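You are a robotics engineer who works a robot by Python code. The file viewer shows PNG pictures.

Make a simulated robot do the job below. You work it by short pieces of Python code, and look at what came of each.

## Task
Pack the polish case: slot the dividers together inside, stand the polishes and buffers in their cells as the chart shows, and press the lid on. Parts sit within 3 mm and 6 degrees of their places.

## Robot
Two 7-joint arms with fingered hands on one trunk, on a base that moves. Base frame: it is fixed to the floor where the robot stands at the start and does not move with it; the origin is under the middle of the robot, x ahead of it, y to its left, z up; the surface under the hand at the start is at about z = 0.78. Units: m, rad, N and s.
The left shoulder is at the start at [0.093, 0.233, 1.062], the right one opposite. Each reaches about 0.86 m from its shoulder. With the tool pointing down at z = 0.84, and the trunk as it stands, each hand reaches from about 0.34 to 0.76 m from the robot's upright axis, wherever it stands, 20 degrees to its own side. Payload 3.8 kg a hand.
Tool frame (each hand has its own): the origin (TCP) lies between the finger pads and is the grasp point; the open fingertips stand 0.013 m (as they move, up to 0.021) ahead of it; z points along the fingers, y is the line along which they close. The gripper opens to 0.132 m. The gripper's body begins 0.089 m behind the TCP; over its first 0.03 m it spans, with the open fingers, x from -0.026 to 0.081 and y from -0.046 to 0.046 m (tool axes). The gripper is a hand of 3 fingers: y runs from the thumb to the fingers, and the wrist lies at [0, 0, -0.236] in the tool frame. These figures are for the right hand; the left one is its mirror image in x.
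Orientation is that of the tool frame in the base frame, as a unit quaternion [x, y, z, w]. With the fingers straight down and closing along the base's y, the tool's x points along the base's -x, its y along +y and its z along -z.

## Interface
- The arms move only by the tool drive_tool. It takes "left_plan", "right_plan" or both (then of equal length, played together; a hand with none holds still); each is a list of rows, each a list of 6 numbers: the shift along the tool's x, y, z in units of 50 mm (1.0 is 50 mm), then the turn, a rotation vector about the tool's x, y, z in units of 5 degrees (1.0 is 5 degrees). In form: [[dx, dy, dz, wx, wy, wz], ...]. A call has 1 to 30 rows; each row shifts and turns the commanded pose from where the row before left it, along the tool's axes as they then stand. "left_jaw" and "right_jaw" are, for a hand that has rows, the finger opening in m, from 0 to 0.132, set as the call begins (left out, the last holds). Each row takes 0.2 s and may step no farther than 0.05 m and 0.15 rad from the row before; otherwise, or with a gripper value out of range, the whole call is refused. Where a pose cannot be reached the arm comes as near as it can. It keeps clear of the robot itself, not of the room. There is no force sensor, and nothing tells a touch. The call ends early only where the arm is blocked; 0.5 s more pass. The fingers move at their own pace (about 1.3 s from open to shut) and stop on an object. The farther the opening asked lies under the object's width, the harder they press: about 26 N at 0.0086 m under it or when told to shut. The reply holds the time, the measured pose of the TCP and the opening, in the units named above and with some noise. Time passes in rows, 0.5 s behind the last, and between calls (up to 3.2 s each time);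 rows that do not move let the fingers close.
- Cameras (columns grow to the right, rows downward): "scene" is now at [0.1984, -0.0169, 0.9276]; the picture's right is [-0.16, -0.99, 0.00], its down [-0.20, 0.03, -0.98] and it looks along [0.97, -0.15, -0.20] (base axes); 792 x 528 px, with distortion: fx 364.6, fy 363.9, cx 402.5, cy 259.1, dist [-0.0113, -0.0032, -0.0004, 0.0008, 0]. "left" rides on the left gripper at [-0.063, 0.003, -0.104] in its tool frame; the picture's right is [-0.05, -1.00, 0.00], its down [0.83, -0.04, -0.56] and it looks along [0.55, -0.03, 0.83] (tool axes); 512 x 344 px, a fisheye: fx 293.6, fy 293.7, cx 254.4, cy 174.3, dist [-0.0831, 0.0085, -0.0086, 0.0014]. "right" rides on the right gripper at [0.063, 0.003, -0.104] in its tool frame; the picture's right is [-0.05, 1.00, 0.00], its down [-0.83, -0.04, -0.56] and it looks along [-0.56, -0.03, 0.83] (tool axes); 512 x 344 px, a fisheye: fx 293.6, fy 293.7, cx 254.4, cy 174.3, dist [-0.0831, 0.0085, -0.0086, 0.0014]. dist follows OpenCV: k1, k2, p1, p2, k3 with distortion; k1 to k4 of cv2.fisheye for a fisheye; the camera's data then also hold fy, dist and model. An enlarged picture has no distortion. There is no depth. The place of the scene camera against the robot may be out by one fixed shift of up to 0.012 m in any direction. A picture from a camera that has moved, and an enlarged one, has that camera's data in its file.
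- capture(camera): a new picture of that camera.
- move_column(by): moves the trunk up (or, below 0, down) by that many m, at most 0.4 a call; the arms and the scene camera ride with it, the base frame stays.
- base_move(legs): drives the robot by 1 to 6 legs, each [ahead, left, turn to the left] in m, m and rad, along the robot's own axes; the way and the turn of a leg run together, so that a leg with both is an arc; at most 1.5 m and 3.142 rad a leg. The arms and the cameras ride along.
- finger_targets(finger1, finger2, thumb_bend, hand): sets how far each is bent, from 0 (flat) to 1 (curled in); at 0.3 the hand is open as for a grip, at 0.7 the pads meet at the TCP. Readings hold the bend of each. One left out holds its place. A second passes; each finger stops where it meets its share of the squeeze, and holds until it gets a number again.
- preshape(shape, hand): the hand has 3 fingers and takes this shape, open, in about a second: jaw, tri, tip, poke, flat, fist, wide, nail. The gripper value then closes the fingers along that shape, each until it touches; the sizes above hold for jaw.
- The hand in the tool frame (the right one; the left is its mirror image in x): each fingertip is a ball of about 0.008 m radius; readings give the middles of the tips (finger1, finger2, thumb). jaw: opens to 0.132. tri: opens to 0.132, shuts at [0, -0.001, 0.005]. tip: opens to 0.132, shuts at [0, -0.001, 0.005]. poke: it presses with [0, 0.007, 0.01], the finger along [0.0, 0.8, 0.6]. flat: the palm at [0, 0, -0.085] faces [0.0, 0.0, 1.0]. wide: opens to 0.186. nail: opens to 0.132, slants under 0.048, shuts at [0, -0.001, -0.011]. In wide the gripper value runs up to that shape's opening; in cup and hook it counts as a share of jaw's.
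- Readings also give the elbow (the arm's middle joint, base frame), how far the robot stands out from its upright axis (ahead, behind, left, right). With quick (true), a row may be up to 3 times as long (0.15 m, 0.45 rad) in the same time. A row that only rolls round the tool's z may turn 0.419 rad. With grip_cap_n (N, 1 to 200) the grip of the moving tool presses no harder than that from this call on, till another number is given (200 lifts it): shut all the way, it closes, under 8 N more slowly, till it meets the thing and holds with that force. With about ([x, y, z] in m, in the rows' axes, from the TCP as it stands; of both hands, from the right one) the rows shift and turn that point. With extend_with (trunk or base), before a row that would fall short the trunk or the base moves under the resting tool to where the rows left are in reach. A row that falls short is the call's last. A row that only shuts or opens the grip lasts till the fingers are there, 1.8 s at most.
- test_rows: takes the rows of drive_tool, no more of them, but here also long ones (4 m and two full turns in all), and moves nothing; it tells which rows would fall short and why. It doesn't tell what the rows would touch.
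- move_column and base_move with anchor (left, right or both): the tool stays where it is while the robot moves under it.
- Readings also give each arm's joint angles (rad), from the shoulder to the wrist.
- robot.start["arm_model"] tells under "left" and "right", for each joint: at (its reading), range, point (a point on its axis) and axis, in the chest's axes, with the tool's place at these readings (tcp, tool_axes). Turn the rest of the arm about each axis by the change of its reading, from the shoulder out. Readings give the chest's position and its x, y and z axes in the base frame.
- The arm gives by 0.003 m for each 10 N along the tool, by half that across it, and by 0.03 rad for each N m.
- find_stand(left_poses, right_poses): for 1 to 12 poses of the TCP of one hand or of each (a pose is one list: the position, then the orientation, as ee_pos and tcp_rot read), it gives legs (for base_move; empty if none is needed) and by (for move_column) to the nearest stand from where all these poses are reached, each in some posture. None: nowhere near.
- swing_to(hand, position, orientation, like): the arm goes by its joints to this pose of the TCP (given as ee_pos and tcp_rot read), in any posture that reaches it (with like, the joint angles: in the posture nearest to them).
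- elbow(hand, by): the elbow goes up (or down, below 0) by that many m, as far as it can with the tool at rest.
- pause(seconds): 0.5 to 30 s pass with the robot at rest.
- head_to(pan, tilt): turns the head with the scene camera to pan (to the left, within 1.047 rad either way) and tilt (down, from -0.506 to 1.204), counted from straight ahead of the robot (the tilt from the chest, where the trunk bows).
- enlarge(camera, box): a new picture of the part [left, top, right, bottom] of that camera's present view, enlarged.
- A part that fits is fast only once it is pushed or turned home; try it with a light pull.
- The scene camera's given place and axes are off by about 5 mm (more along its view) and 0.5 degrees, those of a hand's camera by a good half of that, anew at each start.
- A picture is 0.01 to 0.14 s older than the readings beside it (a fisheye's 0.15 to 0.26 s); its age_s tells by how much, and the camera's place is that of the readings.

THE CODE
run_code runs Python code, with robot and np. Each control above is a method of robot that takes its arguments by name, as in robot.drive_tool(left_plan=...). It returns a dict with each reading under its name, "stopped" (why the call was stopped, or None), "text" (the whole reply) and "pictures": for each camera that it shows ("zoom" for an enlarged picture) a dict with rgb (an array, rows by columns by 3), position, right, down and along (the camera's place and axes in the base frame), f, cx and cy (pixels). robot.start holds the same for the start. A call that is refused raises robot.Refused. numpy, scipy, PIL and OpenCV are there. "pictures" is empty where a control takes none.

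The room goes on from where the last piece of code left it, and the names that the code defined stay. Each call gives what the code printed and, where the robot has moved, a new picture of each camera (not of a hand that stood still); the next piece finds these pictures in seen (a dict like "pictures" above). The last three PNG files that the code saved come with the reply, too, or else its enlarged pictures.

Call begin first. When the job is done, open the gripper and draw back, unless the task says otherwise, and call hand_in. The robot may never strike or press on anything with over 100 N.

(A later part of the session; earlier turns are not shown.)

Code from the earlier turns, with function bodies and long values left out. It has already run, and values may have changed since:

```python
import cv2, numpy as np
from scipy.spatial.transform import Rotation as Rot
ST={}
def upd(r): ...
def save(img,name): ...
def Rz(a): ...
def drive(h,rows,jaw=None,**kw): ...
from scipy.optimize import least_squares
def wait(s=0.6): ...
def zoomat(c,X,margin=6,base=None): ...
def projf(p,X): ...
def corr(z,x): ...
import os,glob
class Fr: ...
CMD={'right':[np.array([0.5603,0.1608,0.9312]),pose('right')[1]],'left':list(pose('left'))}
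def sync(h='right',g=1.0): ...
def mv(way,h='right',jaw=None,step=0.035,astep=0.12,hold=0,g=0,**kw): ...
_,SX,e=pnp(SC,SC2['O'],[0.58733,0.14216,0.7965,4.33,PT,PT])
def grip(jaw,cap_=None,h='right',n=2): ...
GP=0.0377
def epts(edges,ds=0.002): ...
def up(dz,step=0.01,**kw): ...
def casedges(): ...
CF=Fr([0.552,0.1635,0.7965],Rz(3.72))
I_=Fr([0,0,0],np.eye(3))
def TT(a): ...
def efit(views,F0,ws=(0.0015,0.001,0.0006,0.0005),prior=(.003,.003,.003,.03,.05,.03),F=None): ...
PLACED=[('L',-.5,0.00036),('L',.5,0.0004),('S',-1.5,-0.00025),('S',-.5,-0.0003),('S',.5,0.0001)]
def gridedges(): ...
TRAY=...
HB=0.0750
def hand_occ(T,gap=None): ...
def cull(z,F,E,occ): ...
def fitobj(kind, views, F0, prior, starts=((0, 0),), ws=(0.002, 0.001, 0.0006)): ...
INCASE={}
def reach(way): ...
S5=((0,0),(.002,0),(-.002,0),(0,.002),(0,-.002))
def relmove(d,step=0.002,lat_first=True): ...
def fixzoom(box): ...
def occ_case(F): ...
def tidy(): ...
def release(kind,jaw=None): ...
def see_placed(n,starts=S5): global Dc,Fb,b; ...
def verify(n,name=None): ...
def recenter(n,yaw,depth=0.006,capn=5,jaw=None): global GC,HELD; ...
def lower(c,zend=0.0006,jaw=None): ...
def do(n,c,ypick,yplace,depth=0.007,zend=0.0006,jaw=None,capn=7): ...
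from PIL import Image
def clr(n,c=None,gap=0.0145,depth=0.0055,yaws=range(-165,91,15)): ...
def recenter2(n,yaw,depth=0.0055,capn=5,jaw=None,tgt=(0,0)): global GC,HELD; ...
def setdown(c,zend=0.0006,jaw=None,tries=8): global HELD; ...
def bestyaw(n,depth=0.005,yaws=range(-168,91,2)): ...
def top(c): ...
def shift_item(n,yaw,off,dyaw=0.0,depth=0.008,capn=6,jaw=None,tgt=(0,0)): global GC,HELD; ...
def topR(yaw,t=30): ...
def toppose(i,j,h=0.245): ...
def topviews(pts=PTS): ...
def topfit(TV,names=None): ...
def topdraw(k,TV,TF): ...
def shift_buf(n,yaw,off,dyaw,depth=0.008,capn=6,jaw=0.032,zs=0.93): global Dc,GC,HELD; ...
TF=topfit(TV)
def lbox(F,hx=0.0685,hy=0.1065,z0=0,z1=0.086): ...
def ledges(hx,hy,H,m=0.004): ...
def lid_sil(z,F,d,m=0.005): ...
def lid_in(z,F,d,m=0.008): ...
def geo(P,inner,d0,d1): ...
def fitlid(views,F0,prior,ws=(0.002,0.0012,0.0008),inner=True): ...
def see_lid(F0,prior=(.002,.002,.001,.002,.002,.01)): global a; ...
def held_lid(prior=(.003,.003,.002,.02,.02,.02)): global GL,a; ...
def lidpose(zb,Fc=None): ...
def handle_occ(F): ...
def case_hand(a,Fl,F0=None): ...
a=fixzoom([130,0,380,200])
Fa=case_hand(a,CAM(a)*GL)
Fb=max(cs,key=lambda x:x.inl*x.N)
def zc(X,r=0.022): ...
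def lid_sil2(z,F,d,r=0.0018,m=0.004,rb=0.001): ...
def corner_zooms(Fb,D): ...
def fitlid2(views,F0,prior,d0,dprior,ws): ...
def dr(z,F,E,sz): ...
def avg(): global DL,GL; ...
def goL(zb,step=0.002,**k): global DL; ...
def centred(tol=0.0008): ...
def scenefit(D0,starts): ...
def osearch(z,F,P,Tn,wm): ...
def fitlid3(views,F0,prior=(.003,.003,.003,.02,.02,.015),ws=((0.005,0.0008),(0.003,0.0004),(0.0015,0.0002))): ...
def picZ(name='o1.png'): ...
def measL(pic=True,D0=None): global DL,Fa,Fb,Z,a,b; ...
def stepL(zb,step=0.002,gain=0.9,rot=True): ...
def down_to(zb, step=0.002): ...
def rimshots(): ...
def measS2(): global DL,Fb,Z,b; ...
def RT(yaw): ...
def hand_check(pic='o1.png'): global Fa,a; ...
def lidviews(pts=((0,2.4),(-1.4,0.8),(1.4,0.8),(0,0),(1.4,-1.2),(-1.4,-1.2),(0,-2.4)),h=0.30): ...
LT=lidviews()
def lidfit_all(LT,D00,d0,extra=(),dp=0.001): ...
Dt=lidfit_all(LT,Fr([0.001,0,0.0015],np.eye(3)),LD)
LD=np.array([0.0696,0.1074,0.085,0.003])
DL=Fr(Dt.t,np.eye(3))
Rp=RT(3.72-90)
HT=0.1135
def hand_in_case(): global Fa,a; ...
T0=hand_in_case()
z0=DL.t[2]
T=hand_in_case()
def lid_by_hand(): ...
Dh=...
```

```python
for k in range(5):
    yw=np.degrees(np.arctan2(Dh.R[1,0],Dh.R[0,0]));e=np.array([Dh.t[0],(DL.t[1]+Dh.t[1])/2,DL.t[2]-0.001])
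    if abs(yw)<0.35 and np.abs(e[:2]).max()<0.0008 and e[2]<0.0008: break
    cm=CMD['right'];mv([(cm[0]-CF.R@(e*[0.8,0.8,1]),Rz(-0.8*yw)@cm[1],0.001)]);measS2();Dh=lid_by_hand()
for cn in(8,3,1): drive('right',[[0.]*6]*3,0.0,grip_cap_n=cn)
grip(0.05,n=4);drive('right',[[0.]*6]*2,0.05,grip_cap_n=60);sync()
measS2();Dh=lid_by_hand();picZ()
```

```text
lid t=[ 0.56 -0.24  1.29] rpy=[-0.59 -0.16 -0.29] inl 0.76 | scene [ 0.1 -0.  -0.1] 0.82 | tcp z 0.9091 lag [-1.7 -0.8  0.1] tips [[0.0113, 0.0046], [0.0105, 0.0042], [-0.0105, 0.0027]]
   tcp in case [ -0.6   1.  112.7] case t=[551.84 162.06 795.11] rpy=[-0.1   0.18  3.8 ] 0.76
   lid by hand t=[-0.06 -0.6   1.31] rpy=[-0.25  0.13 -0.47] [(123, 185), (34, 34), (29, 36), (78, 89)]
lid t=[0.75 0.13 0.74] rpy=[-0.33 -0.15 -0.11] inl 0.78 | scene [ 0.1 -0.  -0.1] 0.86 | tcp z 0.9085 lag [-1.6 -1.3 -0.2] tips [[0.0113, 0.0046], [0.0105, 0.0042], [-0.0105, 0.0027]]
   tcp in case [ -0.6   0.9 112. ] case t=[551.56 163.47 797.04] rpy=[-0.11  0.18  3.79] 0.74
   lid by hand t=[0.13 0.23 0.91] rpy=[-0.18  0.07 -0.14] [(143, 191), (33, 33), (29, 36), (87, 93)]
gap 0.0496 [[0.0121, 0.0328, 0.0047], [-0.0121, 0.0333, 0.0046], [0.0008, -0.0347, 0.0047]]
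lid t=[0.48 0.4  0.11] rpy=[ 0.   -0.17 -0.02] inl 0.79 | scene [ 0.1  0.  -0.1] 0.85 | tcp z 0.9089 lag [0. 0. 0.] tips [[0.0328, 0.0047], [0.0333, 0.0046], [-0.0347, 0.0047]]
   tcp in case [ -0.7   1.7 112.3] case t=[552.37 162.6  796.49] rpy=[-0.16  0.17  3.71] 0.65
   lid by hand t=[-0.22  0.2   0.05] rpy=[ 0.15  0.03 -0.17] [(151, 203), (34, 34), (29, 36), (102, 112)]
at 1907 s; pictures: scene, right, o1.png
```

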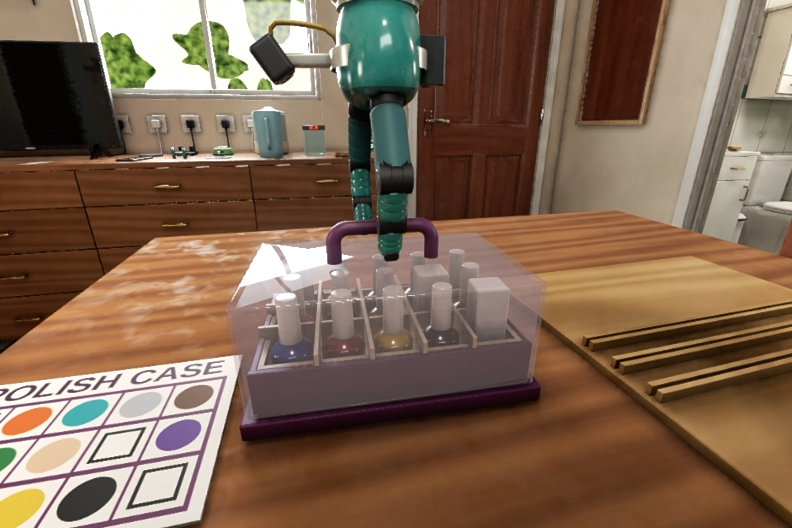

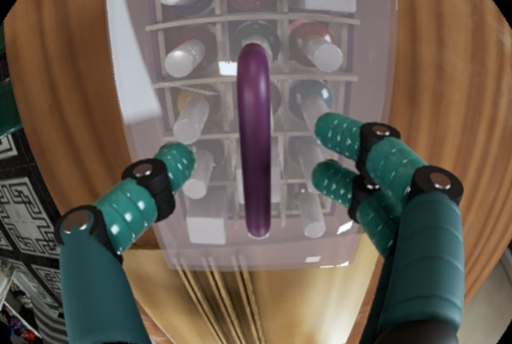

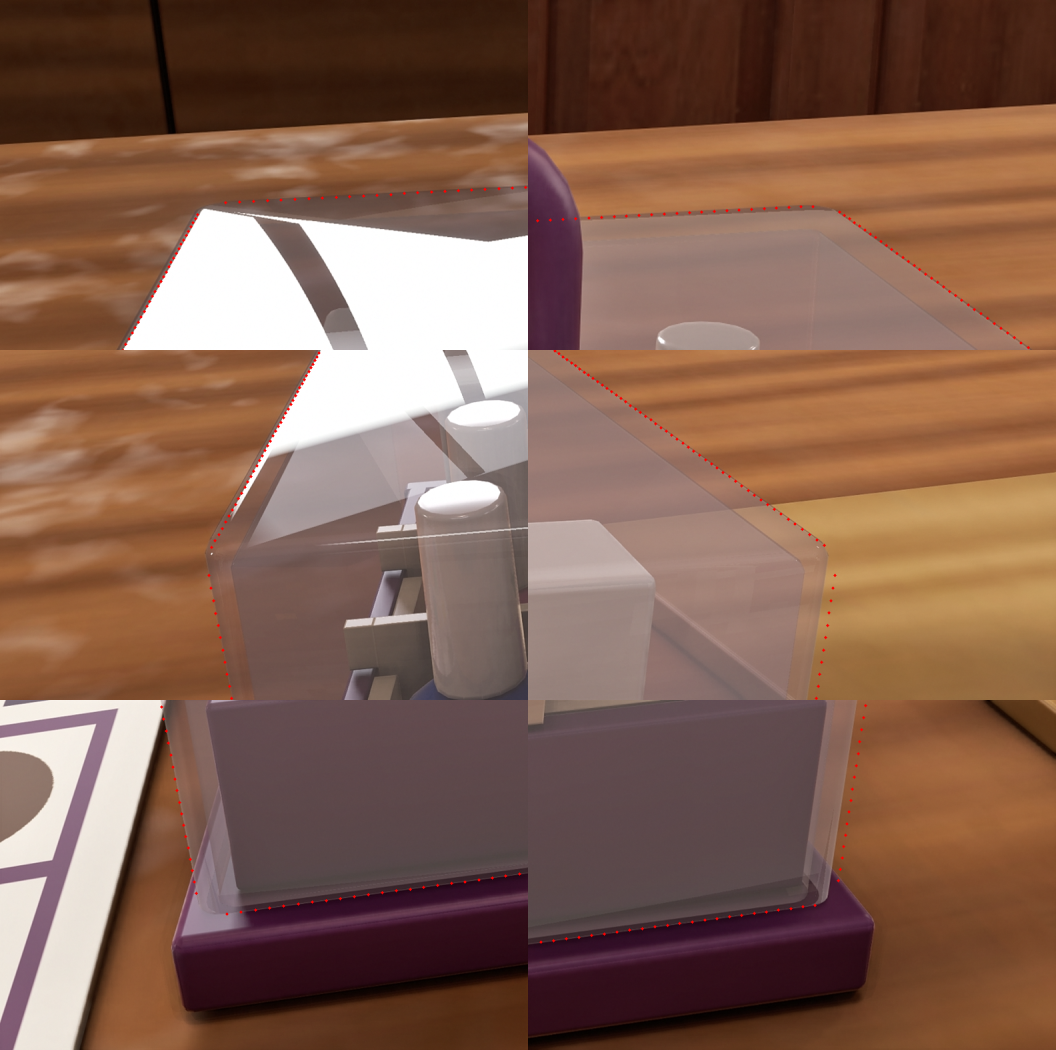

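```python
RS0=rimshots()
T=hand_in_case();relmove(CF.R@(np.array([0,0,0.1015])-T.t),0.003);T=hand_in_case();zc_=T.t[2];base=CMD['right'][0][2]
for k in range(8):
    up(-0.002,0.001);T=hand_in_case();cmdz=zc_+CMD['right'][0][2]-base;lag=T.t[2]-cmdz
    print('cmd %.1f  true %.1f  give %.1f mm  ~%.0f N'%(cmdz*1000,T.t[2]*1000,lag*1000,lag/0.0003),'tips',np.array(ST['right_fingertips'])[:,1:].tolist())
    if lag>0.008: break
measS2();RS1=rimshots();Image.fromarray(np.vstack([np.hstack(RS0),np.hstack(RS1)])).save('o1.png')
```

```text
tcp in case [ -0.7   1.6 112.3] case t=[552.37 162.6  796.5 ] rpy=[-0.17  0.15  3.71] 0.66
   tcp in case [  0.3   0.3 100.8] case t=[551.22 163.57 796.48] rpy=[0.12 0.07 3.72] 0.72
   tcp in case [ 0.  -0.3 98.8] case t=[551.73 163.72 796.93] rpy=[0.15 0.08 3.73] 0.72
cmd 98.8  true 98.8  give -0.0 mm  ~-0 N tips [[0.0328, 0.0047], [0.0333, 0.0046], [-0.0347, 0.0047]]
   tcp in case [ 0.2 -0.4 98.7] case t=[551.64 163.72 796.76] rpy=[0.09 0.17 3.72] 0.66
cmd 96.8  true 98.7  give 1.9 mm  ~6 N tips [[0.0328, 0.0047], [0.0333, 0.0046], [-0.0347, 0.0047]]
   tcp in case [ 0.5 -0.2 98.5] case t=[552.12 162.4  796.89] rpy=[0.09 0.04 3.77] 0.68
cmd 94.8  true 98.5  give 3.7 mm  ~12 N tips [[0.0328, 0.0047], [0.0327, 0.005], [-0.0347, 0.0047]]
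   tcp in case [ 0.2 -0.3 98.3] case t=[552.07 163.53 796.81] rpy=[0.19 0.12 3.77] 0.73
cmd 92.8  true 98.3  give 5.5 mm  ~18 N tips [[0.0328, 0.0047], [0.0339, 0.005], [-0.0347, 0.0047]]
   tcp in case [ 1.2 -0.4 98.1] case t=[551.62 162.67 796.69] rpy=[ 0.14 -0.01  3.76] 0.73
cmd 90.8  true 98.1  give 7.3 mm  ~24 N tips [[0.0322, 0.0051], [0.0324, 0.0044], [-0.0348, 0.0041]]
   tcp in case [ 0.4 -1.2 98.4] case t=[552.61 162.55 797.02] rpy=[0.12 0.03 3.7 ] 0.74
cmd 88.8  true 98.4  give 9.6 mm  ~32 N tips [[0.0324, 0.005], [0.0344, 0.0049], [-0.0336, 0.0044]]
lid t=[ 0.36 -0.52  0.12] rpy=[-0.03 -0.12 -0.03] inl 0.79 | scene [ 0.1  0.1 -0. ] 0.83 | tcp z 0.8959 lag [ 1.5 -0.   9.7] tips [[0.0324, 0.005], [0.0331, 0.0054], [-0.0336, 0.0044]]
at 1920 s; pictures: scene, right, o1.png
```

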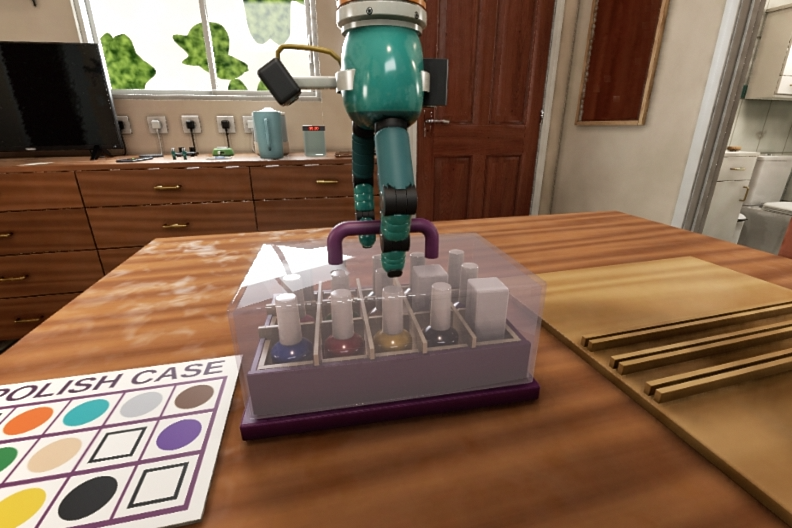

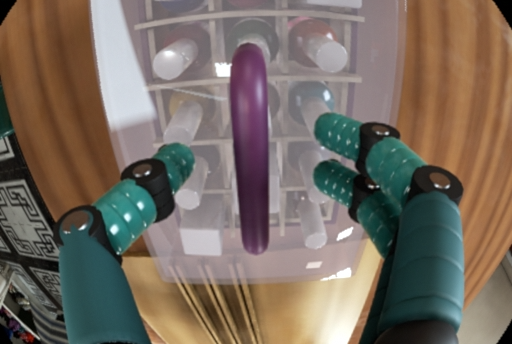

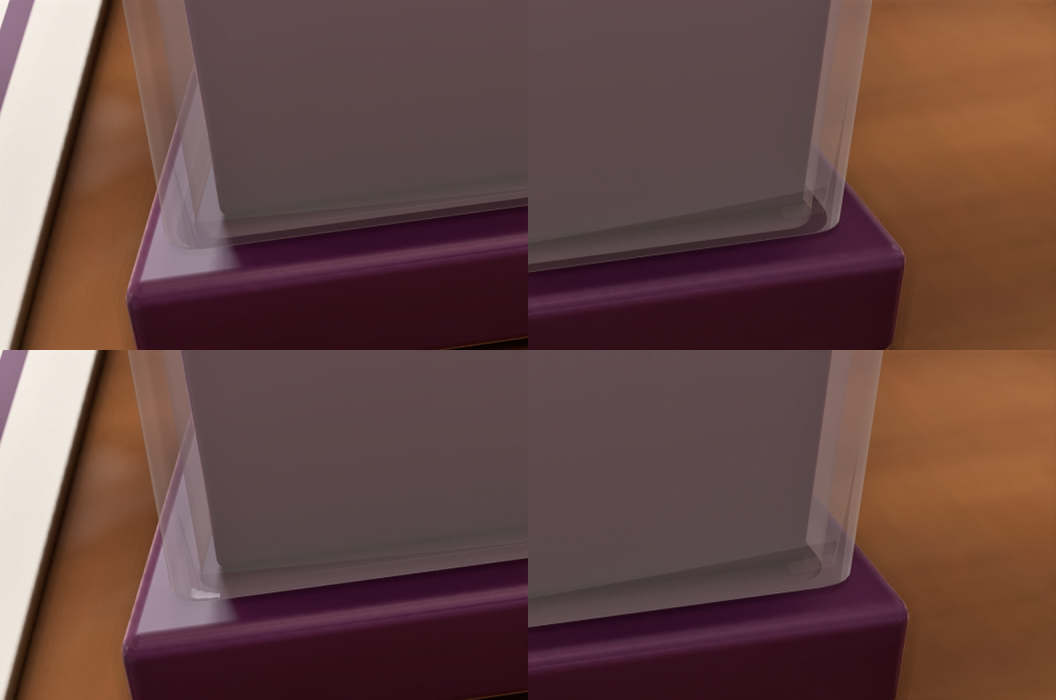

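```python
up(0.010,0.002);up(0.013,0.004);wait(0.5);sync();measS2()
for k in range(3):
    T=hand_in_case();e=np.array([0.0003,0,0.1140])-T.t
    if np.abs(e).max()<0.0007: break
    relmove(CF.R@e,0.002)
grip(0.0,12,n=6);T0=hand_in_case();measS2();z0=DL.t[2];b0=Fb.t.copy();c0=CMD['right'][0][2]
up(0.002,0.001);T=hand_in_case();measS2()
print('commanded',(CMD['right'][0][2]-c0)*1000,'lid rose on case',(DL.t[2]-z0)*1000,'hand rose on case',(T.t[2]-T0.t[2])*1000,'case rose',(Fb.t-b0)*1000)
RS2=rimshots();Image.fromarray(np.vstack([np.hstack(RS1),np.hstack(RS2)])).save('o1.png')
```

```text
lid t=[ 0.35 -0.6   0.18] rpy=[-0.01 -0.16 -0.03] inl 0.80 | scene [ 0.2  0.  -0.1] 0.84 | tcp z 0.9084 lag [ 0.   0.  -0.2] tips [[0.0338, 0.0063], [0.0321, 0.0057], [-0.0339, 0.0045]]
   tcp in case [  1.6  -0.5 111.8] case t=[552.82 163.02 796.12] rpy=[-0.1   0.18  3.85] 0.66
   tcp in case [  0.1  -0.1 113.3] case t=[552.43 162.78 796.82] rpy=[-0.12  0.1   3.82] 0.68
gap 0.0062 [[0.0114, 0.0109, 0.0054], [-0.0122, 0.0109, 0.006], [0.0005, -0.0113, 0.0042]]
   tcp in case [ -0.2  -0.1 112.6] case t=[551.88 162.32 795.92] rpy=[-0.12  0.12  3.75] 0.72
lid t=[ 0.34 -0.6   0.16] rpy=[-0.02 -0.14 -0.04] inl 0.80 | scene [ 0.1  0.1 -0. ] 0.86 | tcp z 0.9090 lag [-1.5 -0.2 -1.9] tips [[0.0109, 0.0054], [0.0109, 0.006], [-0.0113, 0.0042]]
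   tcp in case [  0.    0.1 113.4] case t=[551.68 164.03 795.57] rpy=[-0.1   0.16  3.71] 0.71
lid t=[ 0.33 -0.6   0.15] rpy=[-0.01 -0.15 -0.03] inl 0.80 | scene [ 0.2  0.1 -0.1] 0.85 | tcp z 0.9097 lag [-1.3 -0.  -3.2] tips [[0.0109, 0.0054], [0.0109, 0.006], [-0.0113, 0.0042]]
commanded 2.0000000000000018 lid rose on case -0.012311496580765479 hand rose on case 0.7548117247816455 case rose [ 0.0131  0.0355 -0.0243]
at 1937 s; pictures: scene, right, o1.png
```

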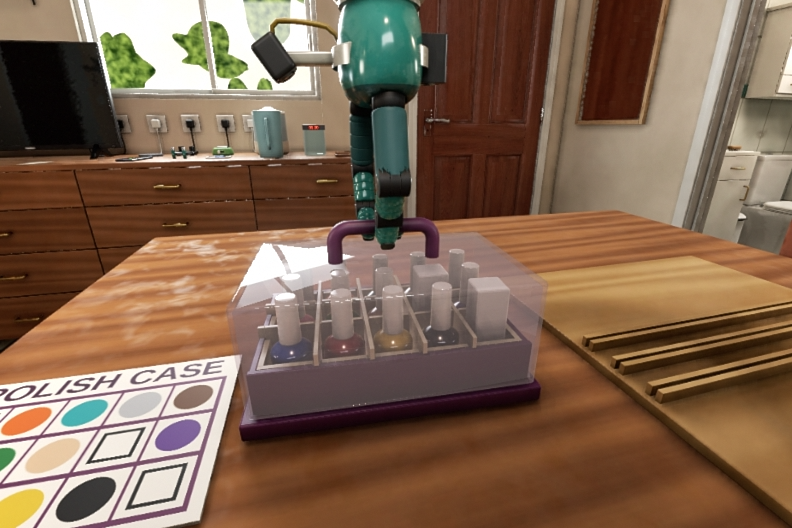

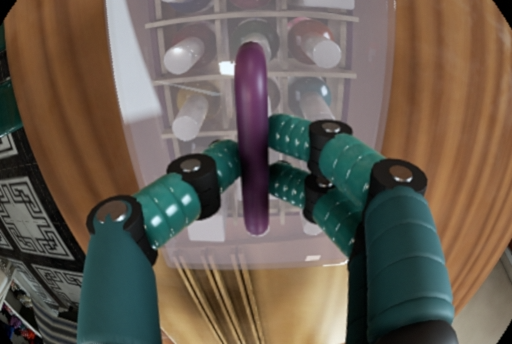

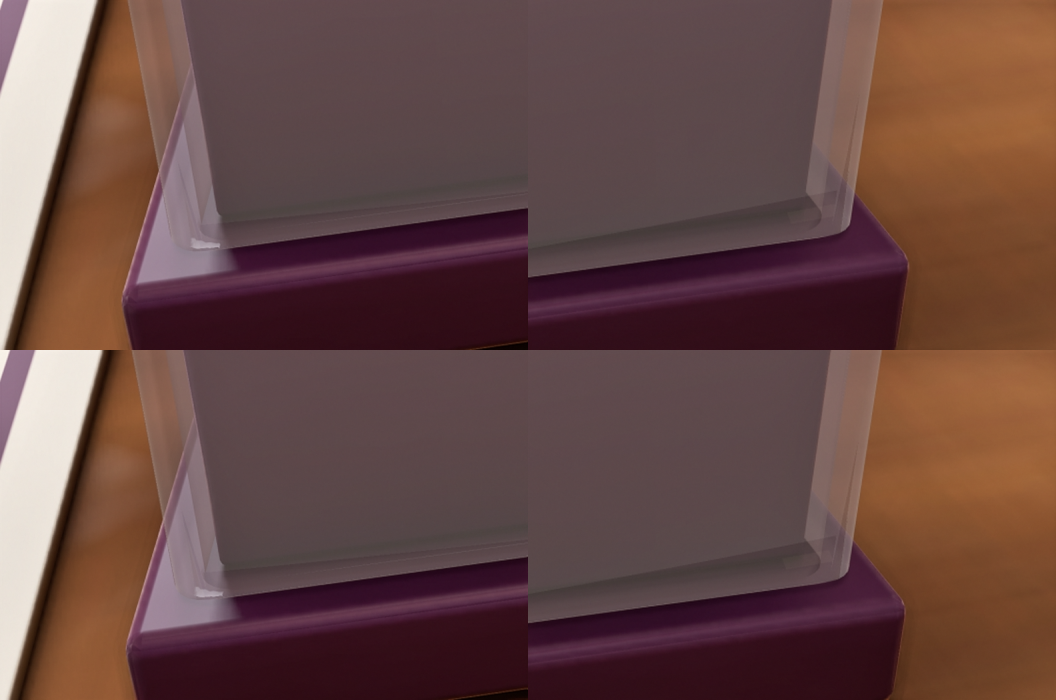

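```python
up(-0.002,0.001)
for cn in(6,2): drive('right',[[0.]*6]*3,0.0,grip_cap_n=cn)
grip(0.05,n=4);sync();up(0.02,0.004);up(0.05,0.012);measS2()
LT=lidviews(pts=((0.7,1.5),(-0.7,1.5),(-0.7,0),(0.7,0),(0.7,-1.5),(-0.7,-1.5)))
Dt=lidfit_all(LT,Fr([0,0,0],np.eye(3)),LD)
for n,c in INCASE.items():
    kind=TRAY[n][0];H=HB+(0.0008 if kind=='bot' else 0);D_=TF[n]
    vs=[(u,F,[handle_occ(F),hand_occ(TT(u))]) for q,z,zs,F in LT if abs(q[1]-c[1])<1.1 and np.abs(F.t-CF.t)[:2].max()<0.0024 for u in ([zs[0]] if c[1]<=0 else [])+([zs[1]] if c[1]>=0 else [])]
    try:
        D=fitobj(kind,vs,Fr([D_.t[0],D_.t[1],H],D_.R),(.003,.003,.0004,.002,.002,1e-5 if kind=='bot' else .05),S5[:1])
        print('%-7s'%n,c,((D.t[:2]-[c[0]*GP,c[1]*GP])*1000).round(1),'before',((D_.t[:2]-[c[0]*GP,c[1]*GP])*1000).round(1),'yaw %.1f'%np.degrees(np.arctan2(D.R[1,0],D.R[0,0])),'inl %.2f N %d'%(D.inl,D.N))
    except Exception as e: print(n,'no fit',e)
ims=[LT[1][2][1]['rgb'],LT[0][2][1]['rgb'],LT[5][2][0]['rgb'],LT[4][2][0]['rgb']];Image.fromarray(np.vstack([np.hstack(ims[:2]),np.hstack(ims[2:])])).save('o1.png')
```

```text
gap 0.0494 [[0.0115, 0.0336, 0.0062], [-0.0126, 0.0334, 0.0069], [-0.0002, -0.0346, 0.0042]]
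lid t=[ 0.35 -0.6   0.15] rpy=[ 0.   -0.18 -0.03] inl 0.81 | scene [ 0.2  0.  -0.1] 0.87 | tcp z 0.9798 lag [ 0.1 -0.2 -1.4] tips [[0.0336, 0.0062], [0.0334, 0.0069], [-0.0346, 0.0042]]
(0.7, 1.5) t=[552.15 162.74 796.2 ] rpy=[-0.1  -0.18  3.7 ] 0.77 1124
(-0.7, 1.5) t=[549.96 161.66 796.19] rpy=[-0.07  0.53  3.64] 0.78 1146
(-0.7, 0) t=[551.01 163.37 795.59] rpy=[0.04 0.46 3.67] 0.78 1123
(0.7, 0) t=[552.21 162.85 795.63] rpy=[0.05 0.24 3.77] 0.73 1146
(0.7, -1.5) t=[552.7  163.06 795.39] rpy=[0.16 0.21 3.71] 0.73 1142
(-0.7, -1.5) t=[552.26 162.12 796.29] rpy=[0.15 0.27 3.67] 0.86 1197
lid t=[-0.05 -0.07  0.09] rpy=[-0.16 -0.17  0.04] dims [ 69.61 107.61  85.  ] inl 0.78 of 4114
purple  (0, -2) [-0.4  0.6] before [-0.3  0.7] yaw 0.0 inl 0.77 N 295
bmid    (-1, -2) [ 1.4 -0.7] before [ 1.2 -0.4] yaw -3.8 inl 0.67 N 166
blue    (-1, 2) [0.6 1. ] before [0.9 0.6] yaw -0.0 inl 0.70 N 270
bfar    (0, -1) [ 0.6 -1.6] before [ 0.8 -1.3] yaw 0.4 inl 0.64 N 247
black   (-1, -1) [-0.3 -0.1] before [-0.1 -0. ] yaw 0.0 inl 0.73 N 466
yellow  (-1, 0) [ 0.7 -0. ] before [ 0.9 -0. ] yaw -0.0 inl 0.73 N 510
beige   (0, 0) [2.  0.5] before [1.8 0.5] yaw 0.0 inl 0.75 N 284
grey    (1, -1) [-1.4  1. ] before [-1.1  1.1] yaw 0.0 inl 0.81 N 504
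red     (-1, 1) [1.4 0.1] before [ 1.5 -0.1] yaw 0.0 inl 0.71 N 500
pink    (0, 2) [0.2 0.2] before [ 0.3 -0. ] yaw -0.0 inl 0.75 N 300
green   (0, 1) [ 1.7 -0.4] before [ 1.8 -0.4] yaw 0.0 inl 0.59 N 290
teal    (1, 0) [-1.6 -0.7] before [-1.4 -0.7] yaw -0.0 inl 0.75 N 500
brown   (1, -2) [-0.1 -0.2] before [0. 0.] yaw 0.0 inl 0.80 N 270
bright  (1, 2) [0.5 0.3] before [ 0.5 -0.3] yaw 0.3 inl 0.64 N 183
orange  (1, 1) [-1.3  0.4] before [-1.1  0.4] yaw 0.0 inl 0.73 N 515
at 1960 s; pictures: scene, right, o1.png
```

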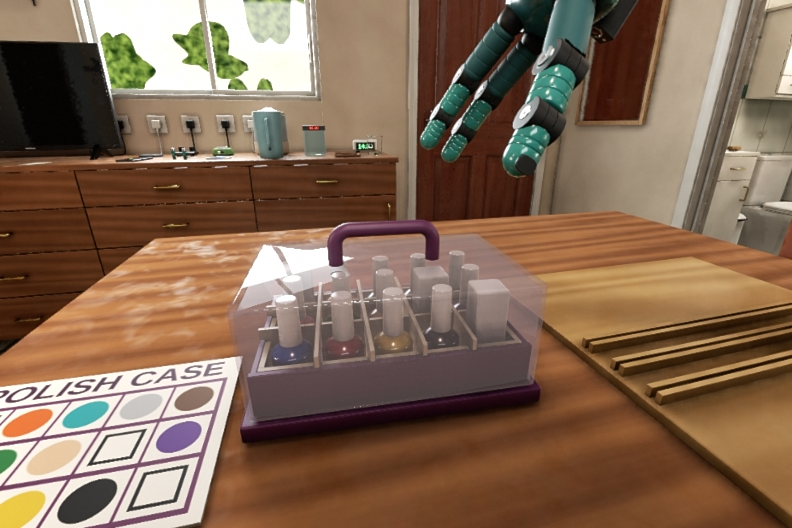

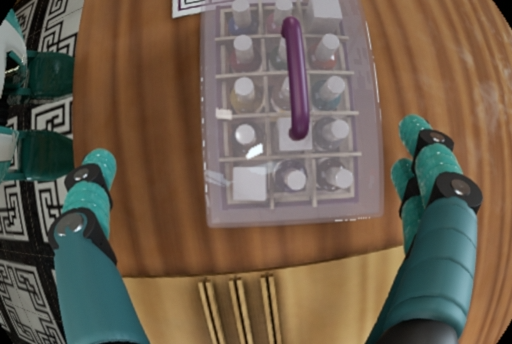

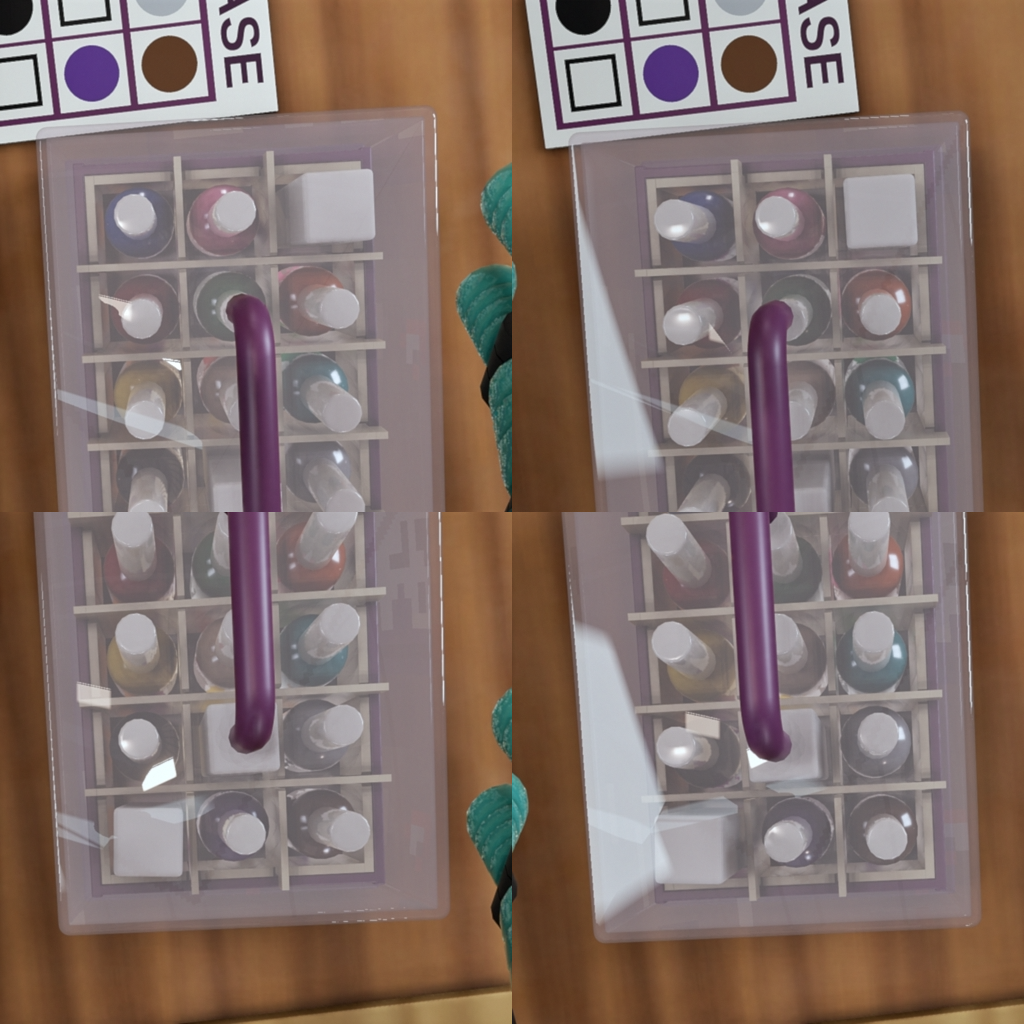

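```python
cm=CMD['right'];Rp=RT(-60)
way=[([cm[0][0],cm[0][1],1.03],cm[1],0.015),([0.47,-0.12,1.06],Rp,0.025)];reach(way);mv(way,jaw=0.1,astep=0.1)
upd(robot.head_to(pan=-0.15,tilt=0.35));wait(1.0)
print(PLACED)
b=corr(zoomat('scene',np.vstack([lbox(CF,z0=-0.02),CF([[0,0,0.125]])])),SX);save(b['rgb'],'o1.png')
```

```text
[('L', -0.5, -0.0003), ('L', 0.5, -0.0003), ('S', -1.5, -0.00025), ('S', -0.5, -0.0003), ('S', 0.5, 0.0001), ('S', 1.5, 0.0003)]
at 1965 s; pictures: scene, right, o1.png
```

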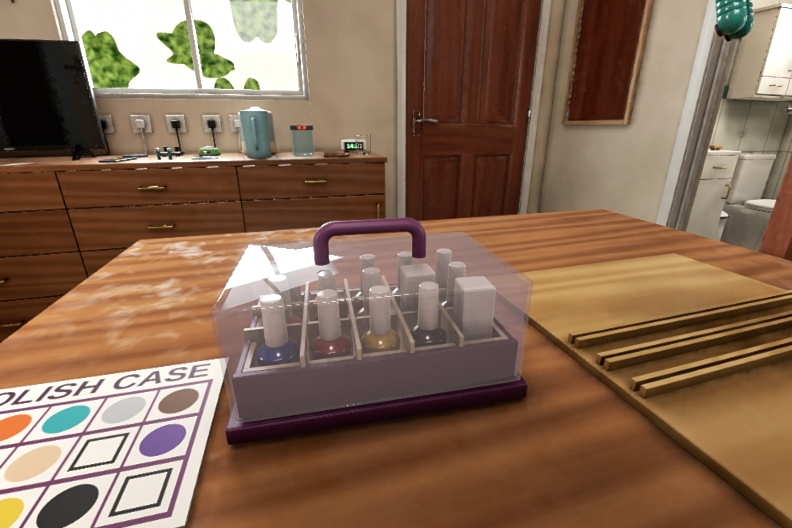

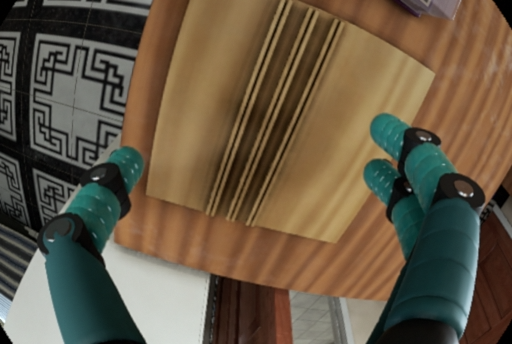

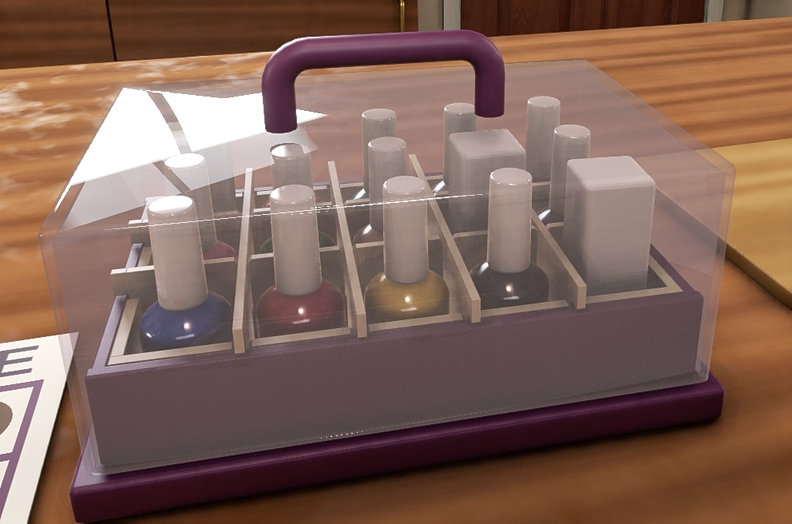

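Request:
hand_in()

```text
Handed in.
```

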